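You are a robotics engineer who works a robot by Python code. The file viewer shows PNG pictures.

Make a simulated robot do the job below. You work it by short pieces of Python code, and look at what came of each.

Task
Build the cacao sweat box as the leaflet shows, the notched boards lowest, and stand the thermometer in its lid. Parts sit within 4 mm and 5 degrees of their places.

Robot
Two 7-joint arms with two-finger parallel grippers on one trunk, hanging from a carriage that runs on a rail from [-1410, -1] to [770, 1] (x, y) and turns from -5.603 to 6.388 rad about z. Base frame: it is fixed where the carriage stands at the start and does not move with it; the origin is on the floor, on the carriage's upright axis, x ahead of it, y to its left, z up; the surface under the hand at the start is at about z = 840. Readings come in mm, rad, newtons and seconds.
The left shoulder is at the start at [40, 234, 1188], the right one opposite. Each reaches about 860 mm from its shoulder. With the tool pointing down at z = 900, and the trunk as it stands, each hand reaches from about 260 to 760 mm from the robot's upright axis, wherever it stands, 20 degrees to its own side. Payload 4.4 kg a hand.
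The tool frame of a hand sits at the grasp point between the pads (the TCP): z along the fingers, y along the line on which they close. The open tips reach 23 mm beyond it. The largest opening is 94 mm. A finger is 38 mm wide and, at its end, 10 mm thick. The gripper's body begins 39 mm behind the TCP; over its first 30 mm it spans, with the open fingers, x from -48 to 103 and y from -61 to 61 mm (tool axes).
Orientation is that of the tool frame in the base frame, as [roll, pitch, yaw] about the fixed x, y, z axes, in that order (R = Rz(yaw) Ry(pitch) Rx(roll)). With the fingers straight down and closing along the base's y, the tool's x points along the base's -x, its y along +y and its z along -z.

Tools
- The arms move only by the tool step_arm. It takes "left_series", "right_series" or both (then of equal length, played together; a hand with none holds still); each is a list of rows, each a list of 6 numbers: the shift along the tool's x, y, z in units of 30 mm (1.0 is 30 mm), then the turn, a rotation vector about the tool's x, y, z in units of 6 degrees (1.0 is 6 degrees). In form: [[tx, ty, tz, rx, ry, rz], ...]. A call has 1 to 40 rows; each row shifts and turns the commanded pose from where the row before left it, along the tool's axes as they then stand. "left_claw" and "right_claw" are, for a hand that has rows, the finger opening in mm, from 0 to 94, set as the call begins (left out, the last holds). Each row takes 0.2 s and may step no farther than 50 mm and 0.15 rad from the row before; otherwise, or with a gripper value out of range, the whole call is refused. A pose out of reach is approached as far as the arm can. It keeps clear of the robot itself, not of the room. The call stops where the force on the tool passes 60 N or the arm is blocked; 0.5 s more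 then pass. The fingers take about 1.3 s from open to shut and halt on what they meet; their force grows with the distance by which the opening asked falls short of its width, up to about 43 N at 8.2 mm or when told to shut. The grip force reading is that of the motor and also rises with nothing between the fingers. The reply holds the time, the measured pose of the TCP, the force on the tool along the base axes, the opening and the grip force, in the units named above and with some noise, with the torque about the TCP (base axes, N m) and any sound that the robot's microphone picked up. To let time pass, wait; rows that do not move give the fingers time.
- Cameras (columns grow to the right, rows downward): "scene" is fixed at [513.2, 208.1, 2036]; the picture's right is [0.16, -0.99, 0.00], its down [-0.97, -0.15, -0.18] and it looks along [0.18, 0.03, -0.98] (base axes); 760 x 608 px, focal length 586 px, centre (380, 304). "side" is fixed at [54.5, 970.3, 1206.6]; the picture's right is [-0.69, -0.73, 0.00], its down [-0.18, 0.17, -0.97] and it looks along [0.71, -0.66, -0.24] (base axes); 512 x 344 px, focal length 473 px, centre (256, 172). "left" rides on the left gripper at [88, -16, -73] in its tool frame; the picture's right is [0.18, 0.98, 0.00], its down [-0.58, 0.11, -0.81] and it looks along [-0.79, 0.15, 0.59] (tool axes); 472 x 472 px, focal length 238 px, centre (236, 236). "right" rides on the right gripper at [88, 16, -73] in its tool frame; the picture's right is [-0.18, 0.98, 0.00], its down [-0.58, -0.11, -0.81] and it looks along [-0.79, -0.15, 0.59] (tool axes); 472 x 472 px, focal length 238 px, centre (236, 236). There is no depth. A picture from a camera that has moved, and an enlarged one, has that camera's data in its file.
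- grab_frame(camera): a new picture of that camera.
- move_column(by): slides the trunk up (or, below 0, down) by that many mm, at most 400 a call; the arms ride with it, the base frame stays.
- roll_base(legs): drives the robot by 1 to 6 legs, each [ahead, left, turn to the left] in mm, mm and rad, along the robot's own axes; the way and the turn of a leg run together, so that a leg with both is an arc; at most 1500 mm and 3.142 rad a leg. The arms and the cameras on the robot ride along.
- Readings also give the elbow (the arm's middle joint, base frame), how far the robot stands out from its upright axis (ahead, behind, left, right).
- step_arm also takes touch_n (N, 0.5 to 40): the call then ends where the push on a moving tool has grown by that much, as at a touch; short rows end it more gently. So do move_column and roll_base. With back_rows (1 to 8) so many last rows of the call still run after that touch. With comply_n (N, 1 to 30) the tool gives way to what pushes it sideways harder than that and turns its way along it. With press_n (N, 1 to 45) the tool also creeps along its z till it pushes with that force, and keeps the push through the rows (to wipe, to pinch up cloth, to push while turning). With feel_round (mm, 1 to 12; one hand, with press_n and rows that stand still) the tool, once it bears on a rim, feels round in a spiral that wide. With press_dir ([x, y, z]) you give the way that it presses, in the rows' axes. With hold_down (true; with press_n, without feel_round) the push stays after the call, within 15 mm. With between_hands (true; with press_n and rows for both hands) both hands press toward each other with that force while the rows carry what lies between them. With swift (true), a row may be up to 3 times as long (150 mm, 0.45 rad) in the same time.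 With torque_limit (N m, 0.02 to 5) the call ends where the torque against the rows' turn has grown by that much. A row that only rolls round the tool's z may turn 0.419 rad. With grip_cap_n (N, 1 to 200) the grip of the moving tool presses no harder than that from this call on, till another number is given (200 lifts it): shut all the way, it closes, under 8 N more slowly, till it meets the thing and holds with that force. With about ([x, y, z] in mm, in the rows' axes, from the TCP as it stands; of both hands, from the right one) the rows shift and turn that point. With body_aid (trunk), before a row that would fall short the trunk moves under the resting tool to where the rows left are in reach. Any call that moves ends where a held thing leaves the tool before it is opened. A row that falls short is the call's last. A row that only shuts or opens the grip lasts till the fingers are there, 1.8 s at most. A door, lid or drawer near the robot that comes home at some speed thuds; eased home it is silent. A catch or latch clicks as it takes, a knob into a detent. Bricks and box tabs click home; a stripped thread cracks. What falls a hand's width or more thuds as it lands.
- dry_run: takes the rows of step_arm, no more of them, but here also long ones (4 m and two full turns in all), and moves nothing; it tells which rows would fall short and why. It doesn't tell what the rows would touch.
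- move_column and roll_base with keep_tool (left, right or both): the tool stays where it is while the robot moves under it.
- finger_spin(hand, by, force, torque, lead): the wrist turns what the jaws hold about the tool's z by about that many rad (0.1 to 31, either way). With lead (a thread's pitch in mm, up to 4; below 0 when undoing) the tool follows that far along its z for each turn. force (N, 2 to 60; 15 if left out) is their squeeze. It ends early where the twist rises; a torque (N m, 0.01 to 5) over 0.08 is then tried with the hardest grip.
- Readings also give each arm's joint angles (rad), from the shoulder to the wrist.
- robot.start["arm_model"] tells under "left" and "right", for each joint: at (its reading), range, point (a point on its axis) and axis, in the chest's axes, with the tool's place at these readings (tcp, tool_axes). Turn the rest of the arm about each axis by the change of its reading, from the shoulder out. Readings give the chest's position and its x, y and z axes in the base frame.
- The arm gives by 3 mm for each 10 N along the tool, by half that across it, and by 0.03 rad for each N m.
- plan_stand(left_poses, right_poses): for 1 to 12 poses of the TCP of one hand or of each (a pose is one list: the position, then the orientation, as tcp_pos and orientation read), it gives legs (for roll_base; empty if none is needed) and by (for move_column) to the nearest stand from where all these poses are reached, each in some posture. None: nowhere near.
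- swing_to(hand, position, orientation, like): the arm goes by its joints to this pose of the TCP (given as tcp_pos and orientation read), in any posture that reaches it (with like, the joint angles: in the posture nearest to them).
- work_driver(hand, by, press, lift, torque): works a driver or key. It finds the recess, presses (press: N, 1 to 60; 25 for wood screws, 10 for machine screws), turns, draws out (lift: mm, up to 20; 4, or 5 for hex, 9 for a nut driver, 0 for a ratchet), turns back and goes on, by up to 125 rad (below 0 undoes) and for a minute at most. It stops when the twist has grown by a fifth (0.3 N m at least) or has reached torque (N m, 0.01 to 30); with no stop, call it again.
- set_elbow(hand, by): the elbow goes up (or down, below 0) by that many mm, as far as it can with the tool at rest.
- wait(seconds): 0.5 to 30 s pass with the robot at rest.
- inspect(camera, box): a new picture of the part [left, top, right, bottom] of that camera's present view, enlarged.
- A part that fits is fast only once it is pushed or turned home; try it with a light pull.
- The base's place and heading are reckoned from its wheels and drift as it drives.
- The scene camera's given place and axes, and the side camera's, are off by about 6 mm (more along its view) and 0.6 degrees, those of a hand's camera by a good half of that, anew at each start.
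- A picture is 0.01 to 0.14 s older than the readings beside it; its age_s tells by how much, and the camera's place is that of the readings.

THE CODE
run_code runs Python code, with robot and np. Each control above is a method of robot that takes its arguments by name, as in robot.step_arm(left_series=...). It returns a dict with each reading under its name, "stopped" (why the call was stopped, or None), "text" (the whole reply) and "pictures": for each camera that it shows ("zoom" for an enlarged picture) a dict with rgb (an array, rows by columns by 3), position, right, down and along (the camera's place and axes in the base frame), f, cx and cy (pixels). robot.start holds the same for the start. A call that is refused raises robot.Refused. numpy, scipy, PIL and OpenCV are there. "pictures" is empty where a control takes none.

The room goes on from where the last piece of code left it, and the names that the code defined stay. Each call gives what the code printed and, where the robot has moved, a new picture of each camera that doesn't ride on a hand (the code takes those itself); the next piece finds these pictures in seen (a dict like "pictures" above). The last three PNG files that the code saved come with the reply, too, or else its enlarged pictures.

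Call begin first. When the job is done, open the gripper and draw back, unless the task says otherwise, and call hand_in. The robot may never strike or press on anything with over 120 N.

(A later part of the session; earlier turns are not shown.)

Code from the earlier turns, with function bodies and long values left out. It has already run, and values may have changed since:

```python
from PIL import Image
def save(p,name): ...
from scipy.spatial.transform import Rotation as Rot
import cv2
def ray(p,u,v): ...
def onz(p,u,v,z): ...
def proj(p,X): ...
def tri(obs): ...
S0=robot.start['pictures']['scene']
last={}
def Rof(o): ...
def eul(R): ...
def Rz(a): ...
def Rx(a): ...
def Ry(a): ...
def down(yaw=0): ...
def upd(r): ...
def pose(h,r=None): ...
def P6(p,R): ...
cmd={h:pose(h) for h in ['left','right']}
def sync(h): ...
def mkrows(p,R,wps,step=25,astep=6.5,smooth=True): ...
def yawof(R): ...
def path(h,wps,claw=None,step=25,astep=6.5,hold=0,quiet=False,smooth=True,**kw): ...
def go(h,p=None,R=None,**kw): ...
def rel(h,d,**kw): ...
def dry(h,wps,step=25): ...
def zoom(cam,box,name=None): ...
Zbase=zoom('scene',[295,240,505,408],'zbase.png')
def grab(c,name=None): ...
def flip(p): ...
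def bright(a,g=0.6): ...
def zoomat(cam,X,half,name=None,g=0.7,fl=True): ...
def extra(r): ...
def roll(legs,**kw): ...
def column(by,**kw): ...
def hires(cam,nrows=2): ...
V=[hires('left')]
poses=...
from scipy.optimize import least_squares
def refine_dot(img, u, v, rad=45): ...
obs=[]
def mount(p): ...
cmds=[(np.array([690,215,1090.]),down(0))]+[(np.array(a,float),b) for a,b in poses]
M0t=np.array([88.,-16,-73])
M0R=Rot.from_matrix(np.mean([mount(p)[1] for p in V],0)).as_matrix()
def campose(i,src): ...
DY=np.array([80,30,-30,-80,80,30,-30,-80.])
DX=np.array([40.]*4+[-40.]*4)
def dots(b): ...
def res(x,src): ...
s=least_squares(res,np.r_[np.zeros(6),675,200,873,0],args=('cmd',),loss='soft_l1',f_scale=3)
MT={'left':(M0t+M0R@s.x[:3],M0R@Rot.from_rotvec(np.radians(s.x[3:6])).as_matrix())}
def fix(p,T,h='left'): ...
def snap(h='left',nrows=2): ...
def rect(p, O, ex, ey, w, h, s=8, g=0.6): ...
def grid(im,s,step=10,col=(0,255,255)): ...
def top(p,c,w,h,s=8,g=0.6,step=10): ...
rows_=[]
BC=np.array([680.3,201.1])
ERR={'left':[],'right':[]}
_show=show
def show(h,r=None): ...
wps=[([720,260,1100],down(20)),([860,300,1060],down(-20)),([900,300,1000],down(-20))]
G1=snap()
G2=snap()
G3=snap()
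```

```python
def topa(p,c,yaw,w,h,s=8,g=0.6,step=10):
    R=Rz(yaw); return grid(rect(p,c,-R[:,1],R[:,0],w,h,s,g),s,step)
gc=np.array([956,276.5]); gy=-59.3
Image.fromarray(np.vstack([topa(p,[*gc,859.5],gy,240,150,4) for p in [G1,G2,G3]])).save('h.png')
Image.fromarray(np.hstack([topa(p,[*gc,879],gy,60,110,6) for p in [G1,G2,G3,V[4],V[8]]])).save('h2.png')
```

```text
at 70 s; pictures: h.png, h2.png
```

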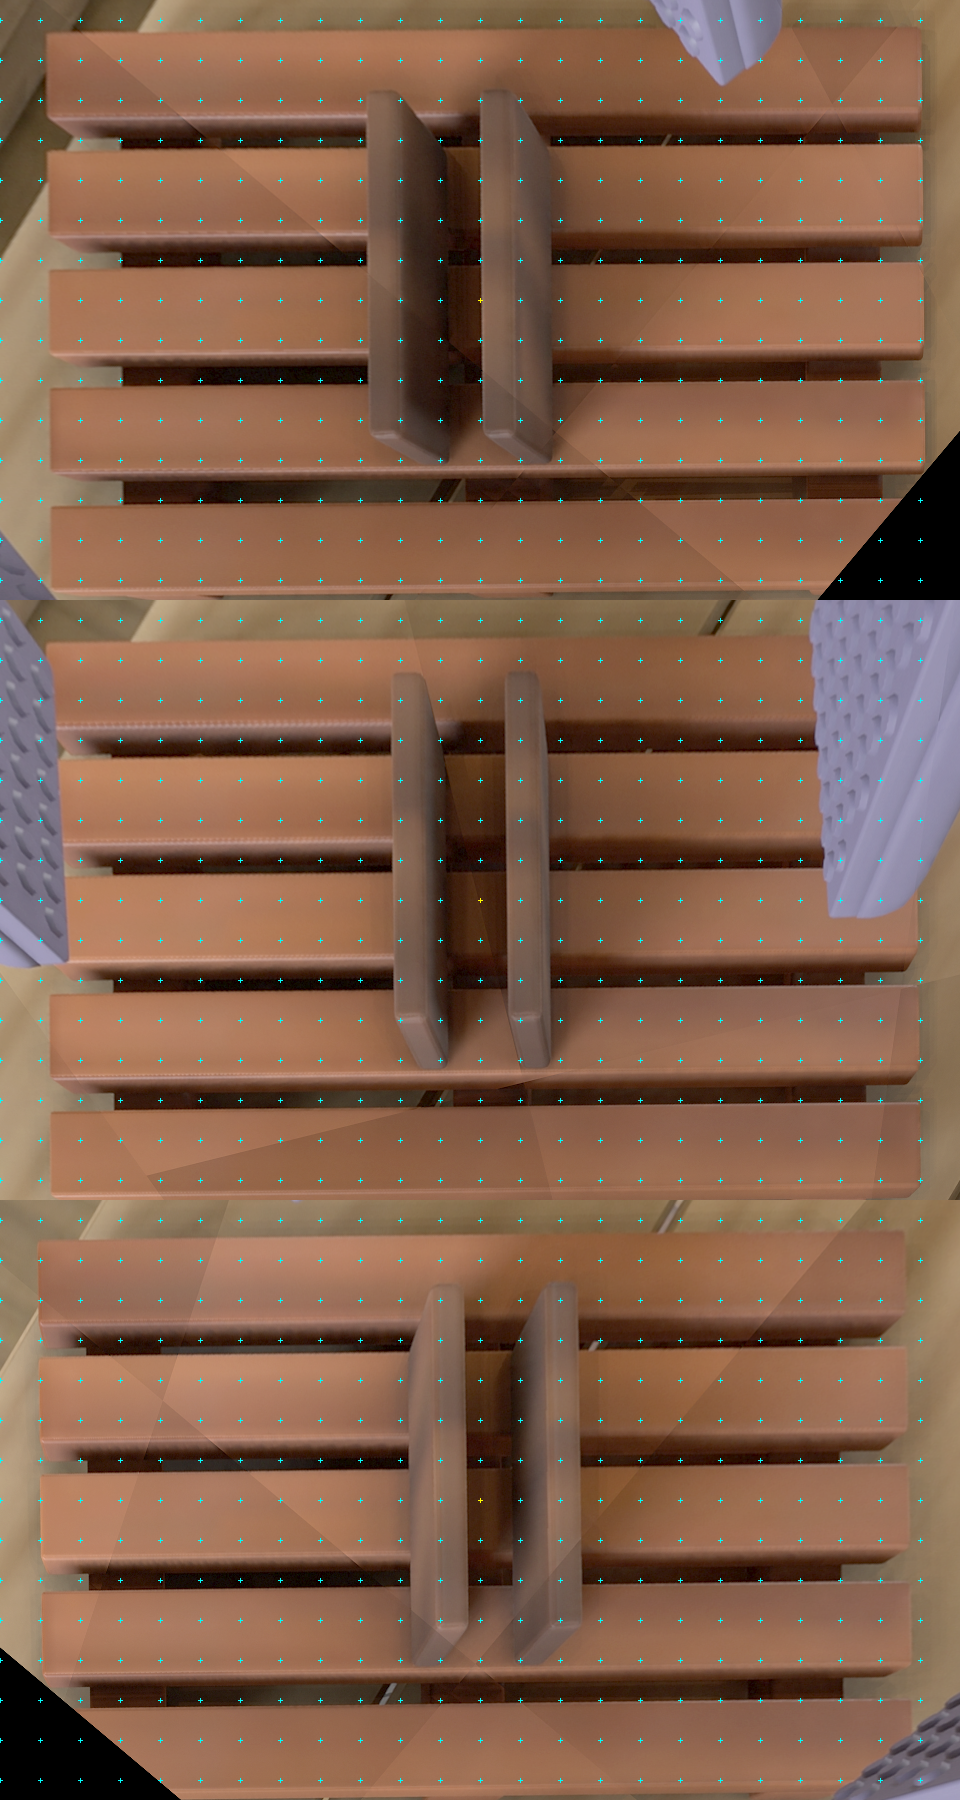

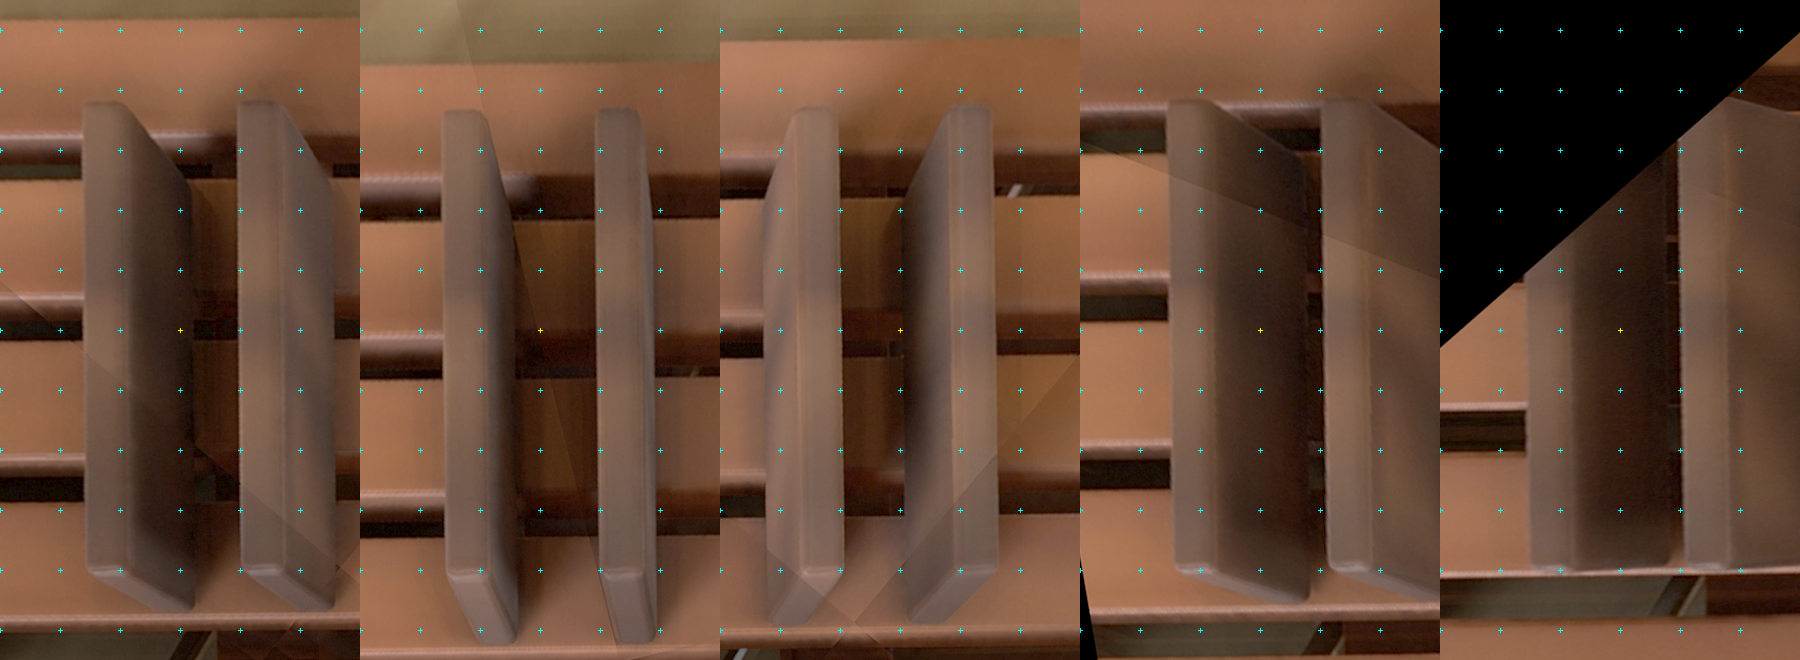

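```python
gc=np.array([954.8,277.5]); gy=-58.8
go('left',[*gc,960],down(gy),claw=56)
go('left',[*gc,915],hold=2)
go('left',[*gc,885],touch_n=6,step=8)
p=snap('left',3); Image.fromarray(bright(cv2.resize(p['rgb'],None,fx=.6,fy=.6,interpolation=cv2.INTER_AREA),.7)).save('h.png')
z=zoomat('side',[*gc,880],45,'s.png')
```

```text
left pos [954.6 276.4 960. ] err [-0.2 -1.1  0. ] rerr [-0.27, 0.01, -0.19] yaw -59.0 F [-0.6, 0.0, -0.1] T [-0.02, -0.01, 0.01] gap 55.9 grip 0.1 stop None
left pos [954.  277.1 915.3] err [-0.8 -0.4  0.3] rerr [-0.27, 0.01, -0.19] yaw -59.0 F [0.19, 0.24, -0.72] T [-0.04, 0.0, 0.01] gap 55.9 grip 0.1 stop None
left pos [953.9 276.6 885.6] err [-0.9 -0.9  0.6] rerr [-0.27, 0.01, -0.19] yaw -59.0 F [0.4, 0.3, -0.5] T [-0.01, -0.03, -0.03] gap 55.9 grip 0.1 stop None
at 76 s; pictures: scene, side, h.png, s.png
```

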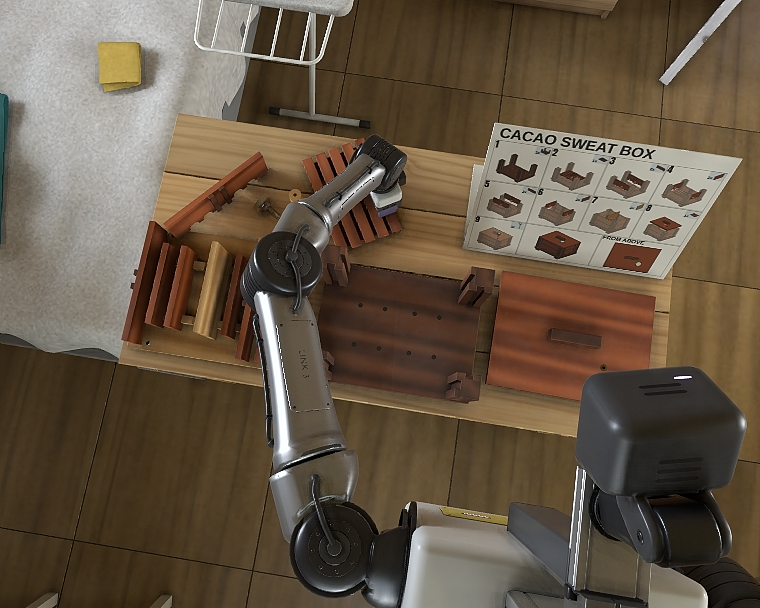

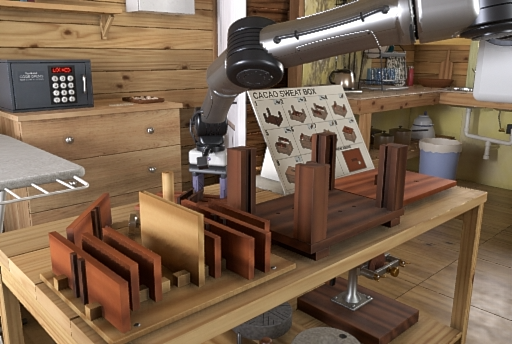

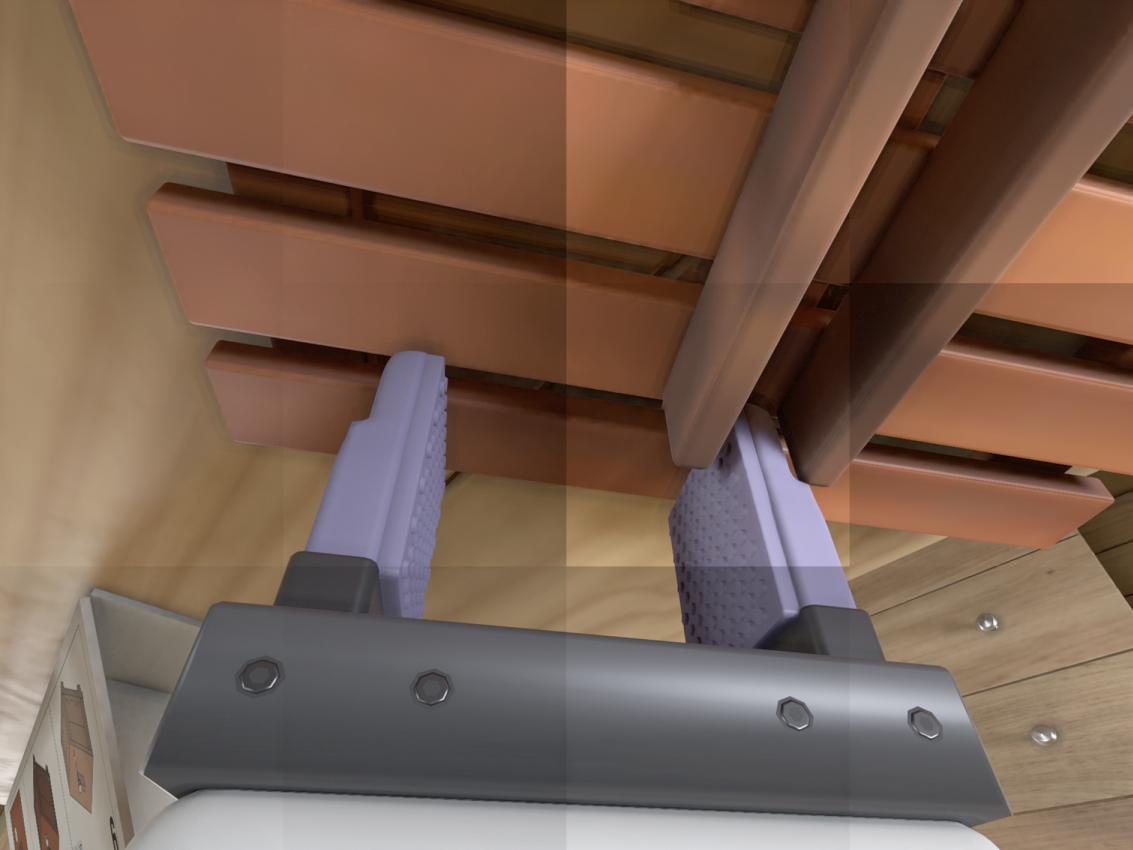

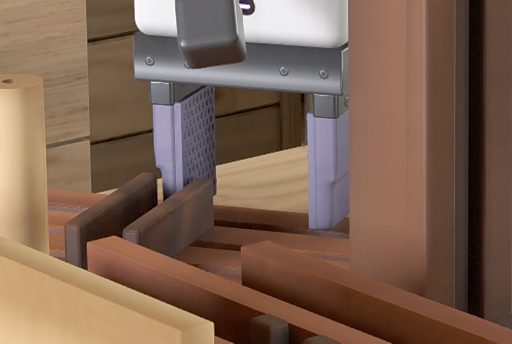

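```python
go('left',[*gc,975],step=15)
go('left',[900,370,990],down(-58.8),claw=94,hold=2); G2=snap()
go('left',[895,335,1000],down(-20),hold=2); G1=snap()
Image.fromarray(np.vstack([topa(p,[940,335,857],gy,260,170,4) for p in [G1,G2]])).save('h.png')
```

```text
left pos [954.6 277.4 975.5] err [-0.2 -0.1  0.5] rerr [-0.27, 0.01, -0.19] yaw -59.0 F [0.0, -0.9, 0.5] T [0.01, -0.04, 0.01] gap 55.9 grip 0.0 stop None
left pos [899.9 369.8 990.7] err [-0.1 -0.2  0.7] rerr [-0.28, 0.14, -0.31] yaw -59.1 F [0.15, -0.01, -0.55] T [-0.01, 0.01, 0.01] gap 94.2 grip 0.0 stop None
left pos [894.  334.5 999.3] err [-1.  -0.5 -0.7] rerr [-0.25, 0.09, 0.03] yaw -20.0 F [0.13, -0.16, 0.07] T [-0.01, 0.01, 0.02] gap 94.2 grip 0.0 stop None
at 84 s; pictures: scene, side, h.png
```

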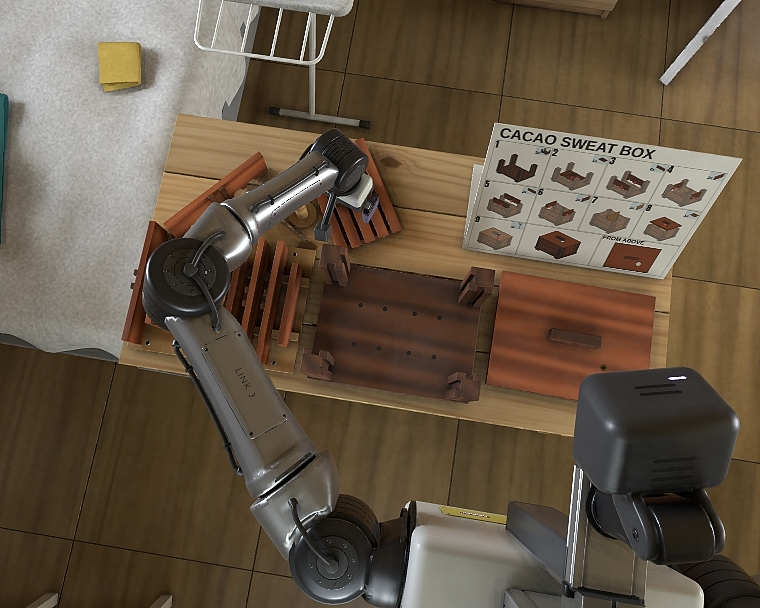

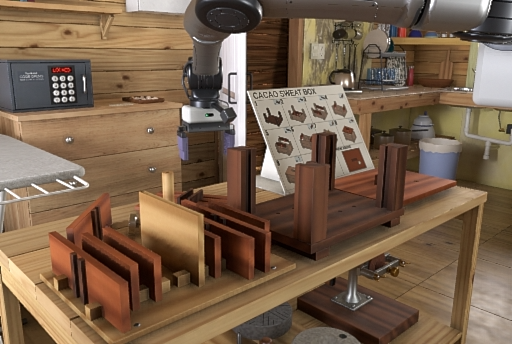

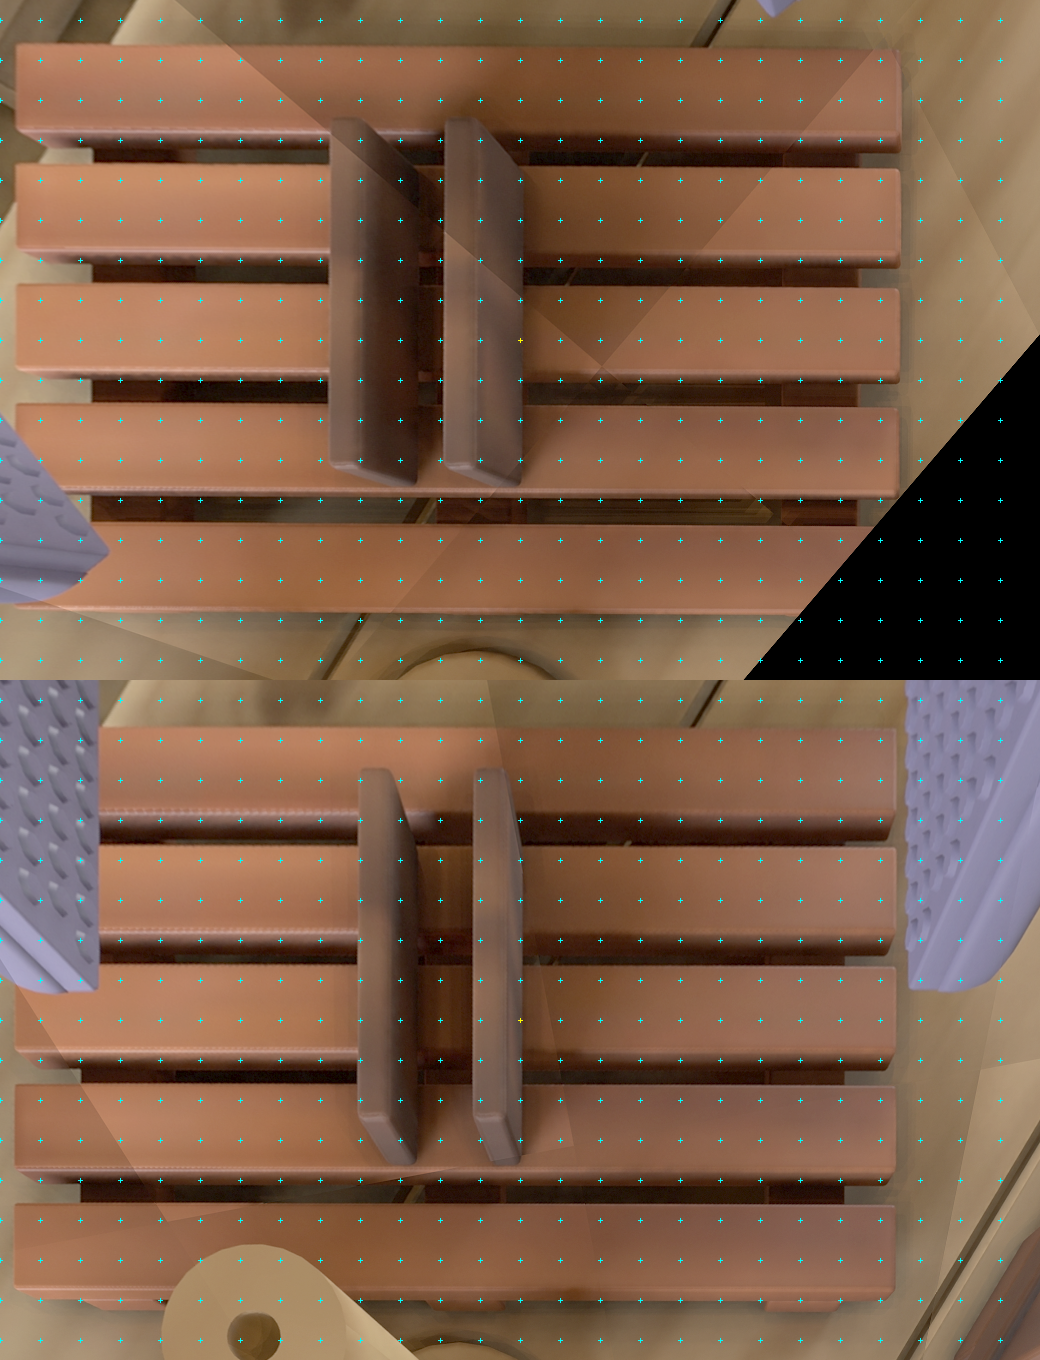

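```python
gc=np.array([955.4,340.6]); gy=120.5
wps=[([930,335,1040],down(30)),([950,335,1030],down(gy)),([*gc,960],down(gy))]
d=dry('left',wps+[([*gc,885],down(gy)),([*gc,1090],down(gy)),([820,270,1090],down(60)),([*BC,1090],down(0)),([*BC,918],down(0))])
if 'every row' in d['text']:
    path('left',wps,claw=60,hold=2); G3=snap()
    Image.fromarray(topa(G3,[*gc,857],gy,240,160,4)).save('h.png'); print(last['left_joint angles'],last['left_elbow'])
```

```text
18 rows: every row is in reach
left pos [954.9 339.5 960.2] err [-0.5 -1.1  0.2] rerr [-0.17, -0.06, -0.09] yaw 120.4 F [-0.37, 0.19, -0.27] T [0.0, -0.06, 0.0] gap 60.0 grip 0.1 stop None
[1.564, 0.609, -2.114, 1.075, 1.85, -1.089, 2.499] [673.9, 429.0, 1263.1]
at 92 s; pictures: scene, side, h.png
```

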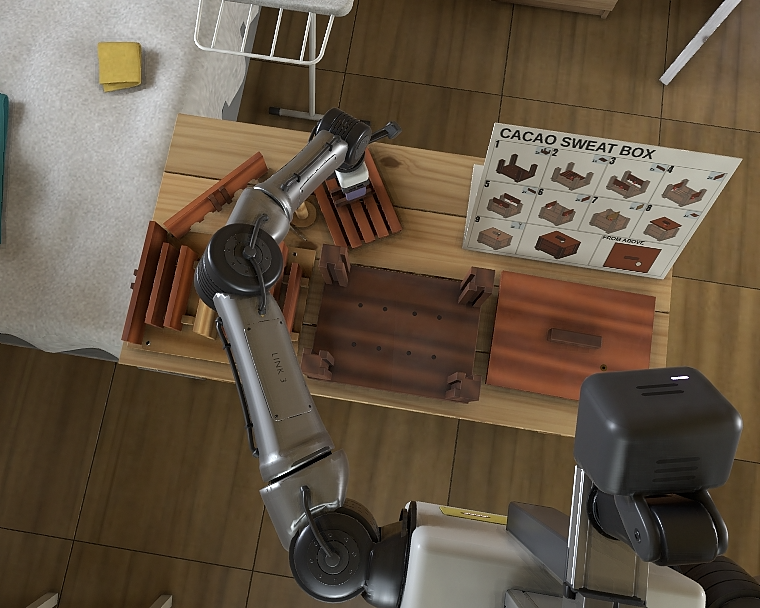

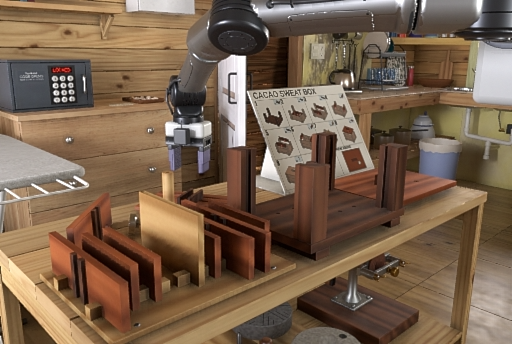

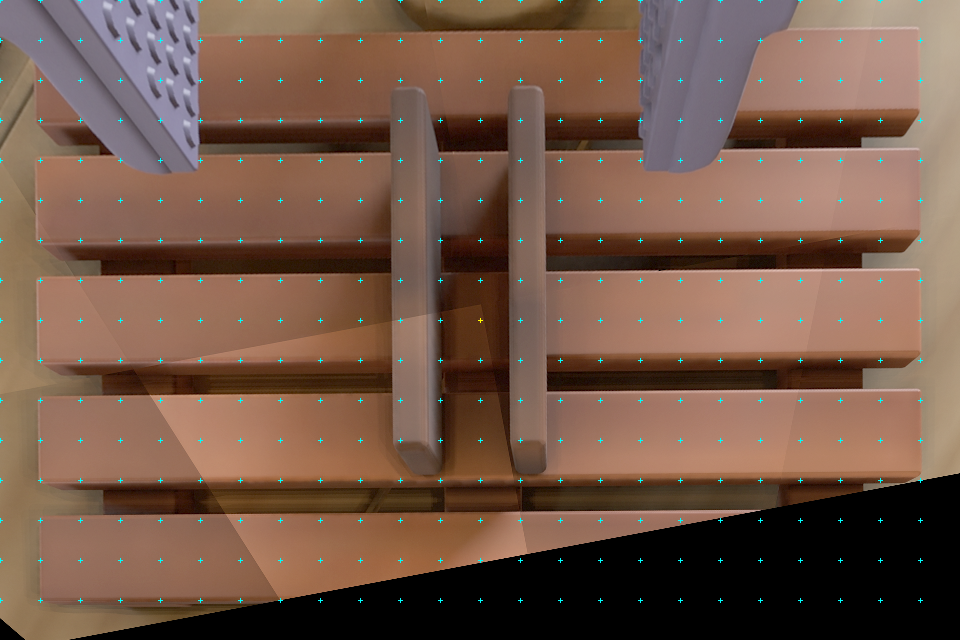

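```python
def grip(h,gap,cap=None,n=1):
    kw={} if cap is None else {'grip_cap_n':cap}
    r=upd(robot.step_arm(**{h+'_series':[[0.]*6]*n,h+'_claw':gap},**kw)); extra(r)
    r=upd(robot.wait(seconds=0.7)); _show(h); return r
gy=120.8; gc=gc+(Rz(120.5)@[.6,.2,0])[:2]
go('left',[*gc,915],down(gy),hold=1)
r=go('left',[*gc,884],touch_n=6,step=8)
p=grab('left','l.png')
if not r['stopped']:
    grip('left',0,30)
    if 28<last['left_finger_gap']<36:
        rel('left',[0,0,25],step=8,hold=3)
        G4=snap()
        Image.fromarray(topa(G4,[*gc,857+25],gy,240,160,4)).save('h.png')
```

```text
left pos [953.4 338.5 913.1] err [-1.5 -2.5 -1.9] rerr [-0.26, -0.12, -0.39] yaw 120.4 F [-0.7, -0.4, 0.1] T [-0.03, 0.02, 0.02] gap 60.0 grip 0.0 stop None
left pos [953.8 339.  882.7] err [-1.1 -2.  -1.3] rerr [-0.26, -0.12, -0.39] yaw 120.4 F [-0.9, -0.7, -0.5] T [0.02, 0.01, 0.0] gap 60.0 grip 0.1 stop None
left pos [953.9 339.1 882.8] err [-1.  -1.9 -1.2] rerr [-0.23, -0.18, 0.01] yaw 120.8 F [0.07, -0.09, 0.82] T [0.05, -0.02, -0.01] gap 33.8 grip 26.1 stop None
left pos [953.4 340.4 909.4] err [-1.5 -0.6  0.4] rerr [-0.23, -0.18, 0.01] yaw 120.8 F [0.17, 0.18, -2.15] T [-0.01, 0.02, -0.01] gap 33.8 grip 25.4 stop None
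at 100 s; pictures: scene, side, l.png, h.png
```

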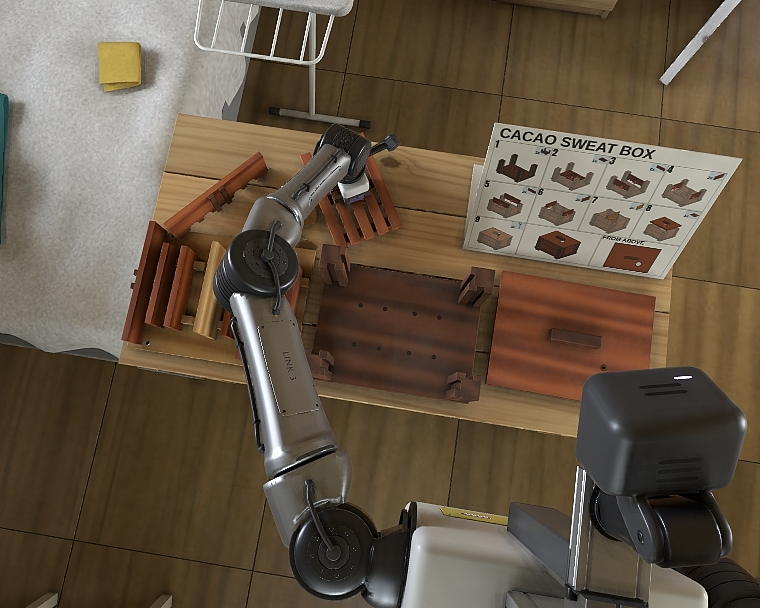

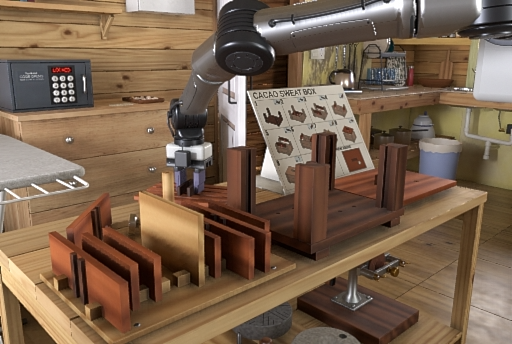

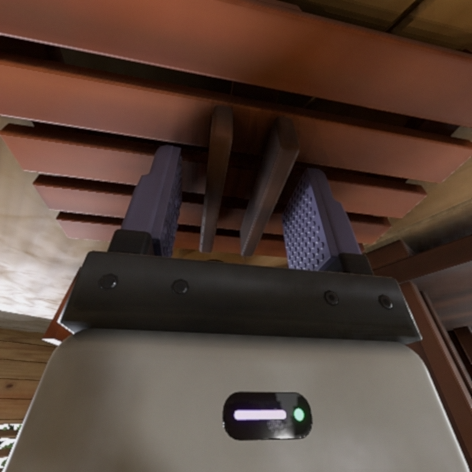

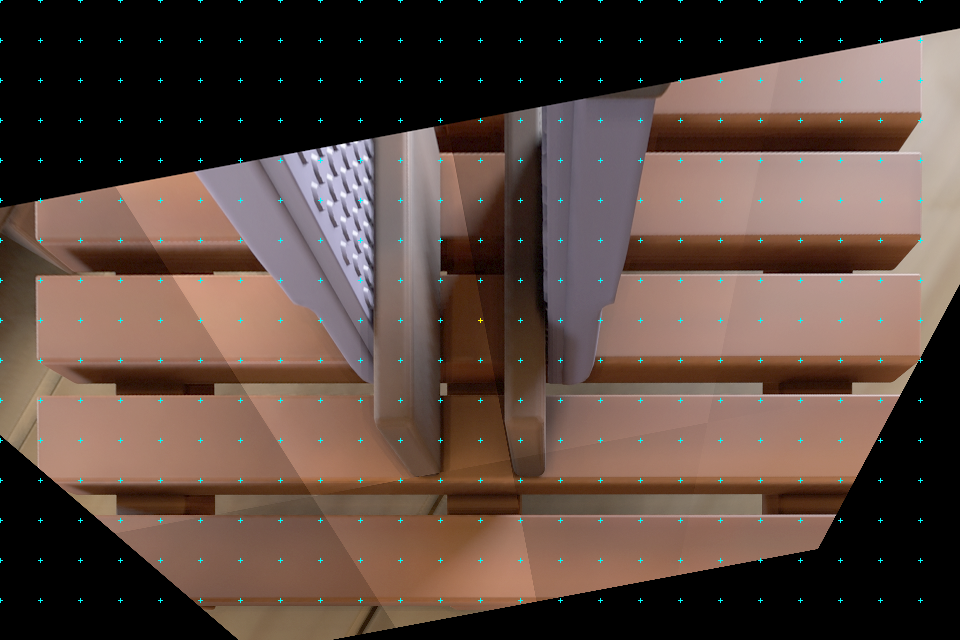

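```python
tgt=BC-np.array([1.0,0.4])
path('left',[([*gc,1090],down(gy)),([820,270,1090],down(60)),([*tgt,1090],down(0))],step=22,hold=2)
print(last['left_joint angles'],last['left_elbow'])
p=grab('left','l.png')
z=zoomat('side',[*BC,980],110,'s.png')
print(np.round(np.mean(ERR['left'],0)[:6],2))
```

```text
left pos [ 676.8  200.7 1090.2] err [-2.5  0.   0.2] rerr [-0.09, 0.17, -0.26] yaw -0.3 F [0.01, -0.21, -2.15] T [0.0, 0.02, 0.01] gap 33.8 grip 25.2 stop None
[1.913, 0.864, -2.087, 2.351, 1.555, -1.237, 1.429] [605.7, 501.5, 1361.2]
[-0.8 -0.9 -0.  -0.2  0.  -0.1]
at 109 s; pictures: scene, side, l.png, s.png
```

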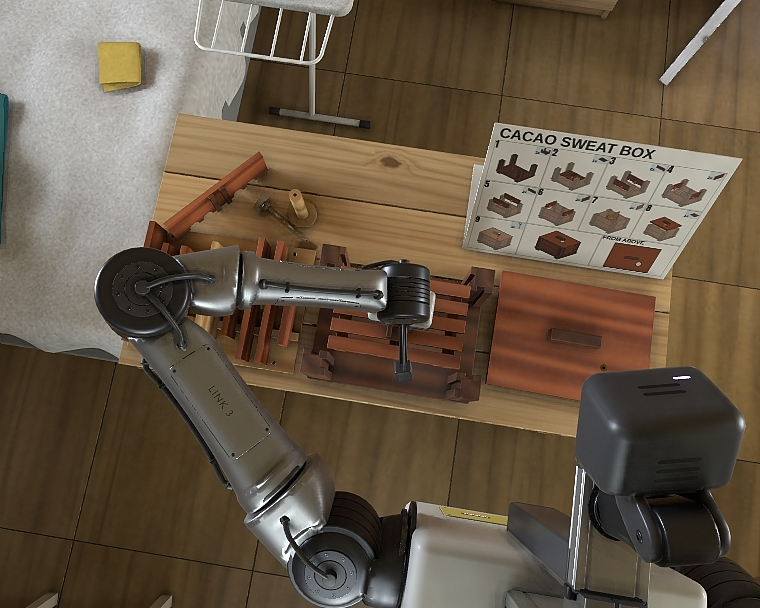

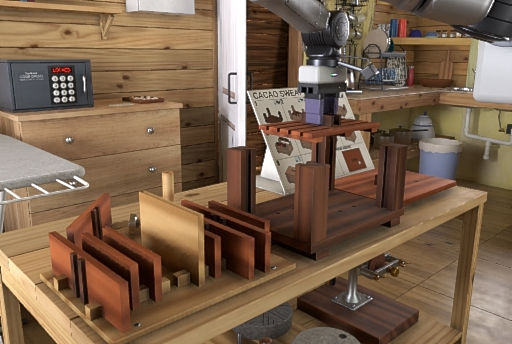

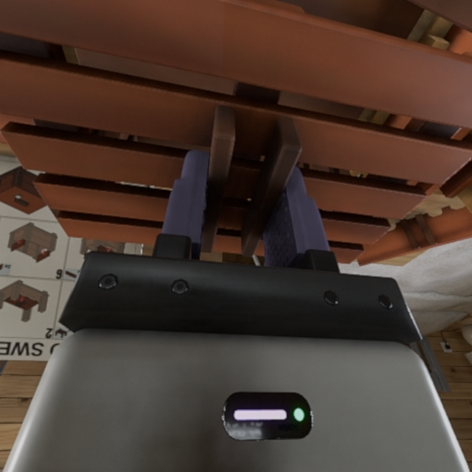

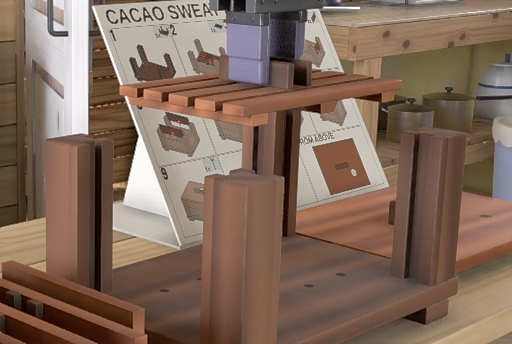

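```python
def F(h): return np.array(last.get(h+'_mean force',last[h+'_wrist_force']))
def settle(h,zmin,dz=1.0,thr=1.5,F0=None):
    if F0 is None:
        upd(robot.wait(seconds=0.8)); F0=F(h)
    while cmd[h][0][2]>zmin:
        r=rel(h,[0,0,-dz],hold=4,quiet=True)
        f=F(h)-F0
        print('  z %.1f'%cmd[h][0][2],f,r[h+'_torque'])
        if f[2]>thr or r['stopped'] or np.hypot(f[0],f[1])>8: return True
    return False
r=go('left',[*tgt,926],touch_n=4,step=10,hold=2)
if not r['stopped']:
    settle('left',910,thr=2.2)
z=zoomat('side',[*BC,930],110,'s.png')
p=snap(); Image.fromarray(topa(p,[*BC,cmd['left'][0][2]-26],0,270,180,4)).save('h.png')
```

```text
left pos [678.8 200.  924.2] err [-0.5 -0.7 -1.8] rerr [-0.09, 0.17, -0.15] yaw -0.1 F [-0.35, 0.04, -2.07] T [0.01, 0.01, 0.02] gap 33.8 grip 25.6 stop None
  z 925.0 [-0.1  0.1 -0.2] [-0.02, 0.01, 0.02]
  z 924.0 [ 0.2  0.2 -0.2] [0.0, 0.01, 0.0]
  z 923.0 [ 0.3  0.4 -0.1] [0.04, -0.01, 0.01]
  z 922.0 [ 0.   0.1 -0.1] [0.01, -0.03, 0.01]
  z 921.0 [0.1 0.2 0.1] [0.0, -0.03, 0.02]
  z 920.0 [ 0.1  0.  -0. ] [0.0, 0.0, 0.0]
  z 919.0 [-0.1 -0.5  3.2] [-0.07, 0.16, -0.11]
at 125 s; pictures: scene, side, s.png, h.png
```

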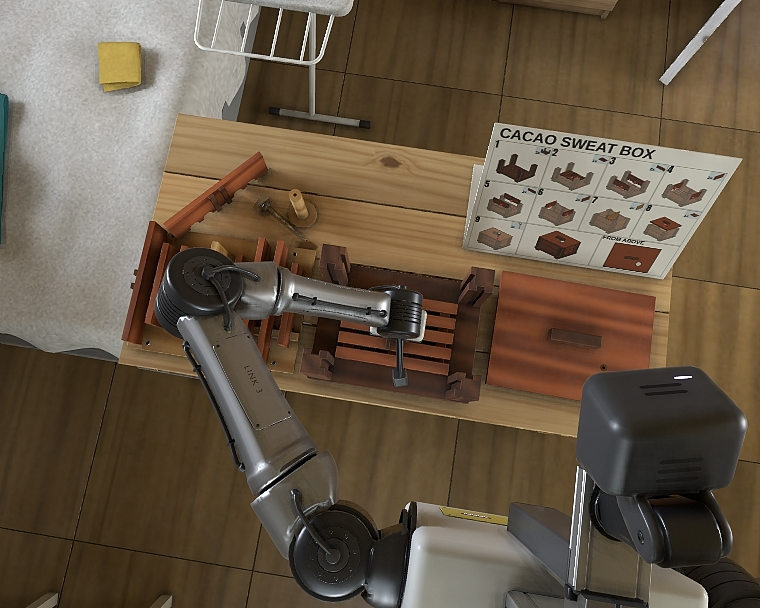

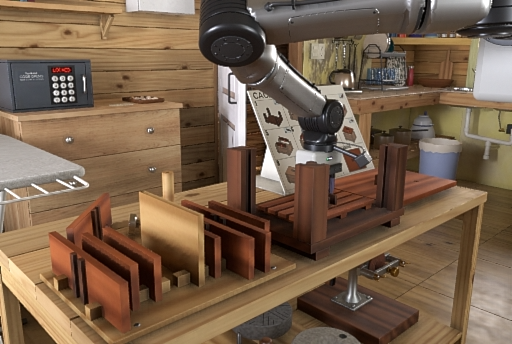

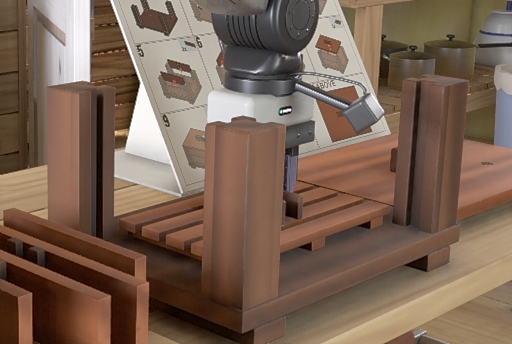

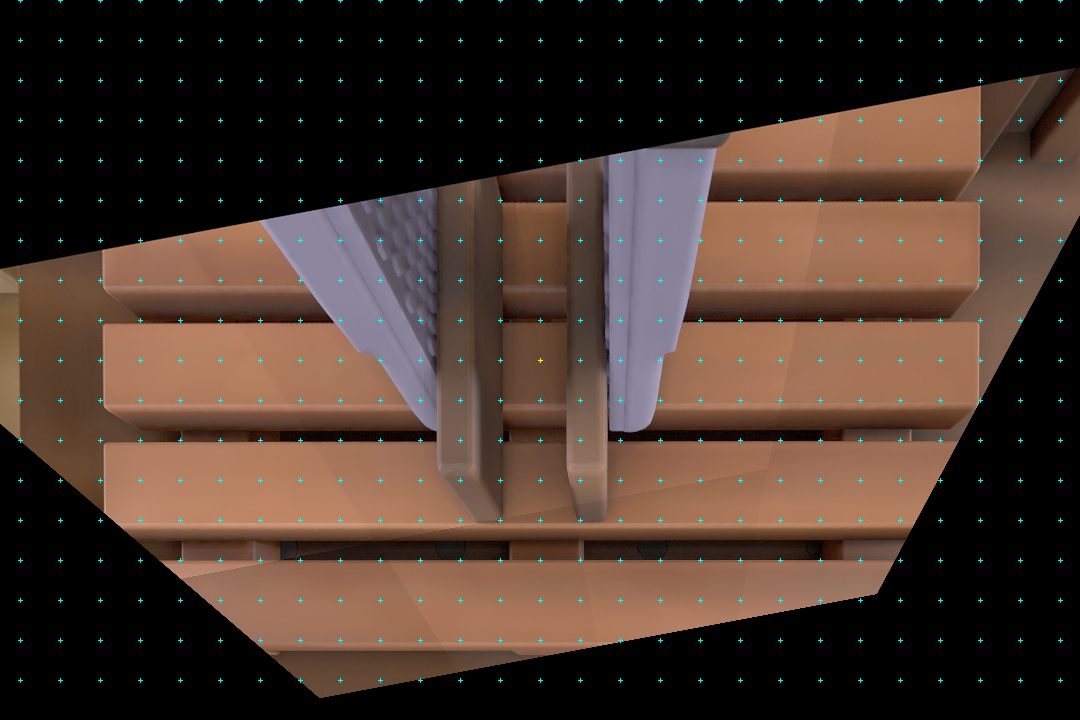

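```python
grip('left',60)
go('left',[*tgt,1000],step=15)
go('left',[640,205,1090],hold=2); A1=snap()
go('left',[690,270,1090],down(-90),hold=2); A2=snap()
Image.fromarray(np.vstack([topa(p,[*BC,893],0,270,180,4) for p in [A1,A2]])).save('h.png')
Image.fromarray(np.hstack([top(A1,[580,335,1014],70,70,5),top(V[1],[580,335,1014],70,70,5),top(A2,[780,335,1014],70,70,5),top(V[3],[780,335,1014],70,70,5)])).save('h2.png')
```

```text
left pos [679.5 200.6 918.3] err [ 0.2 -0.1 -0.7] rerr [-0.49, 0.12, -0.15] yaw -0.1 F [0.21, 0.15, 0.11] T [-0.02, 0.01, -0.02] gap 59.9 grip 0.0 stop None
left pos [678.7 200.3 999.5] err [-0.6 -0.4 -0.5] rerr [-0.49, 0.12, -0.15] yaw -0.1 F [-0.6, -0.5, -0.4] T [0.02, -0.01, -0.04] gap 59.9 grip 0.1 stop None
left pos [ 638.1  205.9 1090.5] err [-1.9  0.9  0.5] rerr [-0.49, 0.12, -0.15] yaw -0.1 F [-0.36, 0.54, -0.15] T [-0.02, 0.04, 0.01] gap 59.9 grip 0.1 stop None
left pos [ 689.2  269.6 1089.5] err [-0.8 -0.4 -0.5] rerr [-0.29, 0.15, -0.16] yaw -90.2 F [-0.16, -0.08, 0.14] T [0.02, -0.04, 0.0] gap 59.9 grip 0.0 stop None
at 135 s; pictures: scene, side, h.png, h2.png
```

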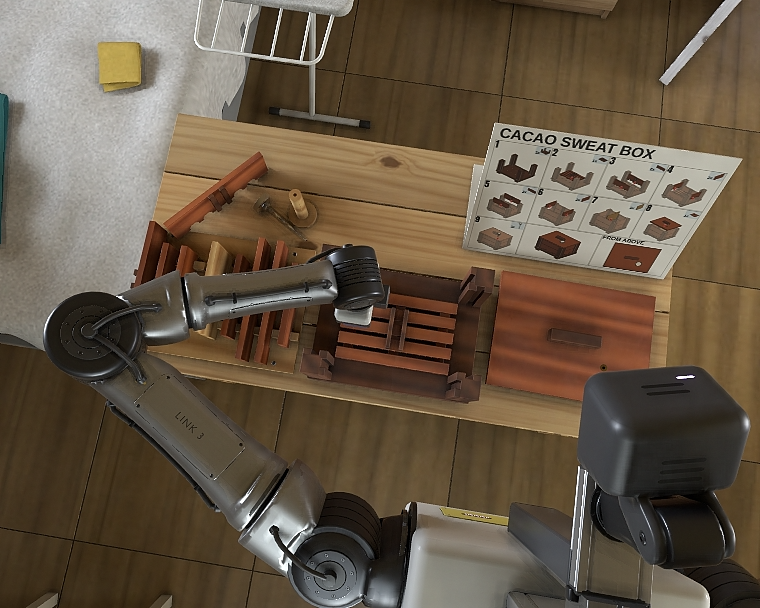

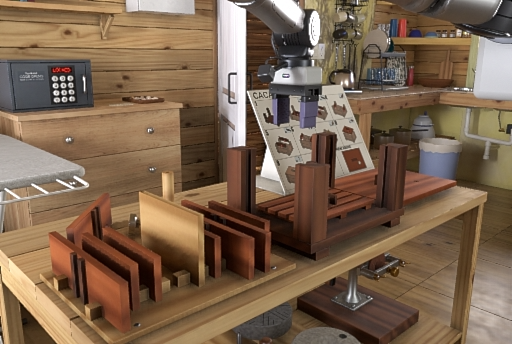

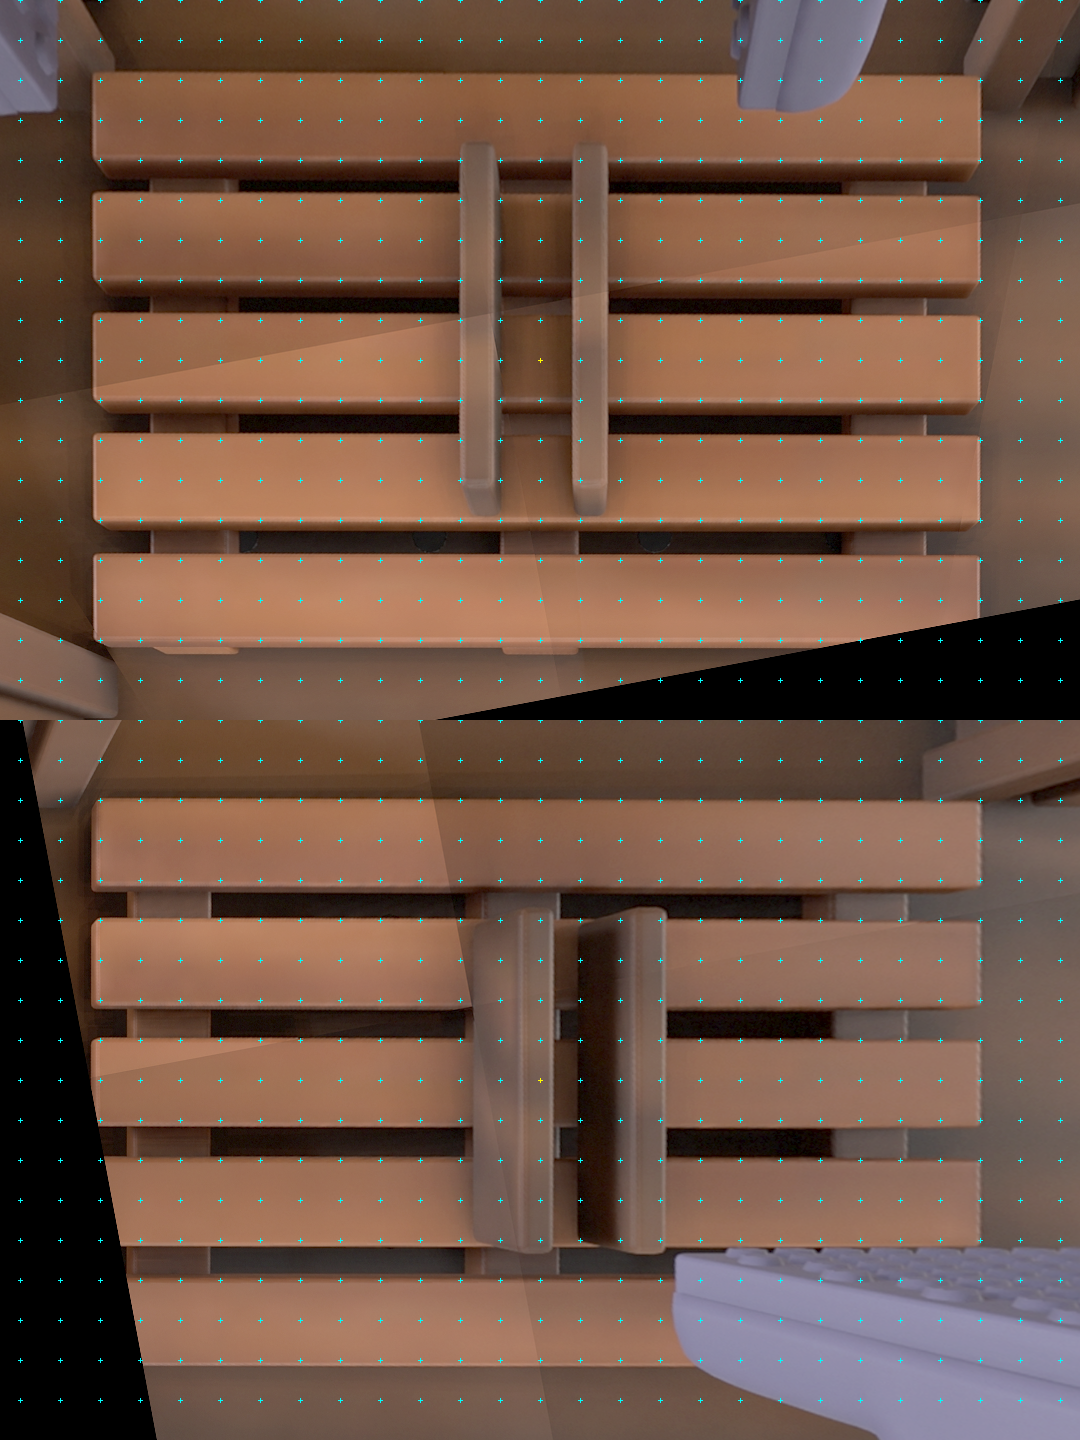

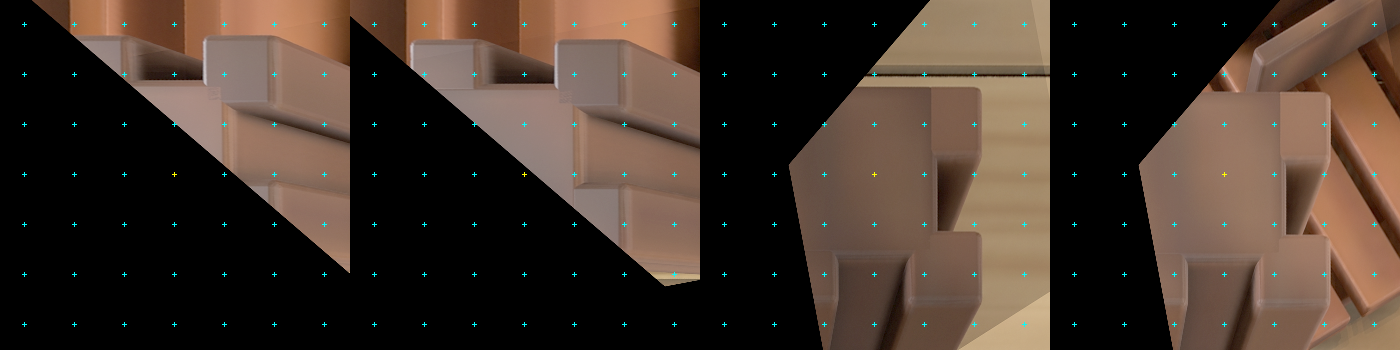

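```python
wps=[([800,480,1090],down(-20)),([850,560,1030],down(0)),([870,625,1030],down(-45)),([890,640,1030],down(-100))]
d=dry('left',wps)
if 'every row' in d['text']:
    path('left',wps[:2],claw=94,hold=2); L1=snap()
    go('left',*wps[2],hold=2); L2=snap()
    go('left',*wps[3],hold=2); L3=snap()
    lc=(onz(S0,165,226,910)+onz(S0,262,154,910))/2; print(lc,onz(S0,165,226,910),onz(S0,262,154,910))
    Image.fromarray(np.vstack([topa(p,lc,45,280,100,4) for p in [L1,L2,L3]])).save('h.png')
    Image.fromarray(bright(L1['rgb'],.7)).save('h2.png')
```

```text
25 rows: every row is in reach
left pos [ 850.   559.3 1028.3] err [ 0.  -0.7 -1.7] rerr [-0.44, -0.06, -0.15] yaw -0.1 F [0.03, -0.3, -0.19] T [0.0, -0.01, -0.03] gap 93.9 grip 0.0 stop None
left pos [ 869.9  624.4 1027.4] err [-0.1 -0.6 -2.6] rerr [-0.23, -0.02, -0.01] yaw -45.0 F [-0.04, 0.22, 0.42] T [0.01, 0.0, 0.0] gap 93.9 grip 0.0 stop None
left pos [ 890.2  638.1 1027.5] err [ 0.2 -1.9 -2.5] rerr [-0.05, 0.04, -0.19] yaw -100.2 F [0.21, -0.08, 0.3] T [0.0, -0.01, 0.01] gap 93.9 grip 0.1 stop None
[897.8 609.  910. ] [807.2 690.2 910. ] [988.5 527.8 910. ]
at 147 s; pictures: scene, side, h.png, h2.png
```

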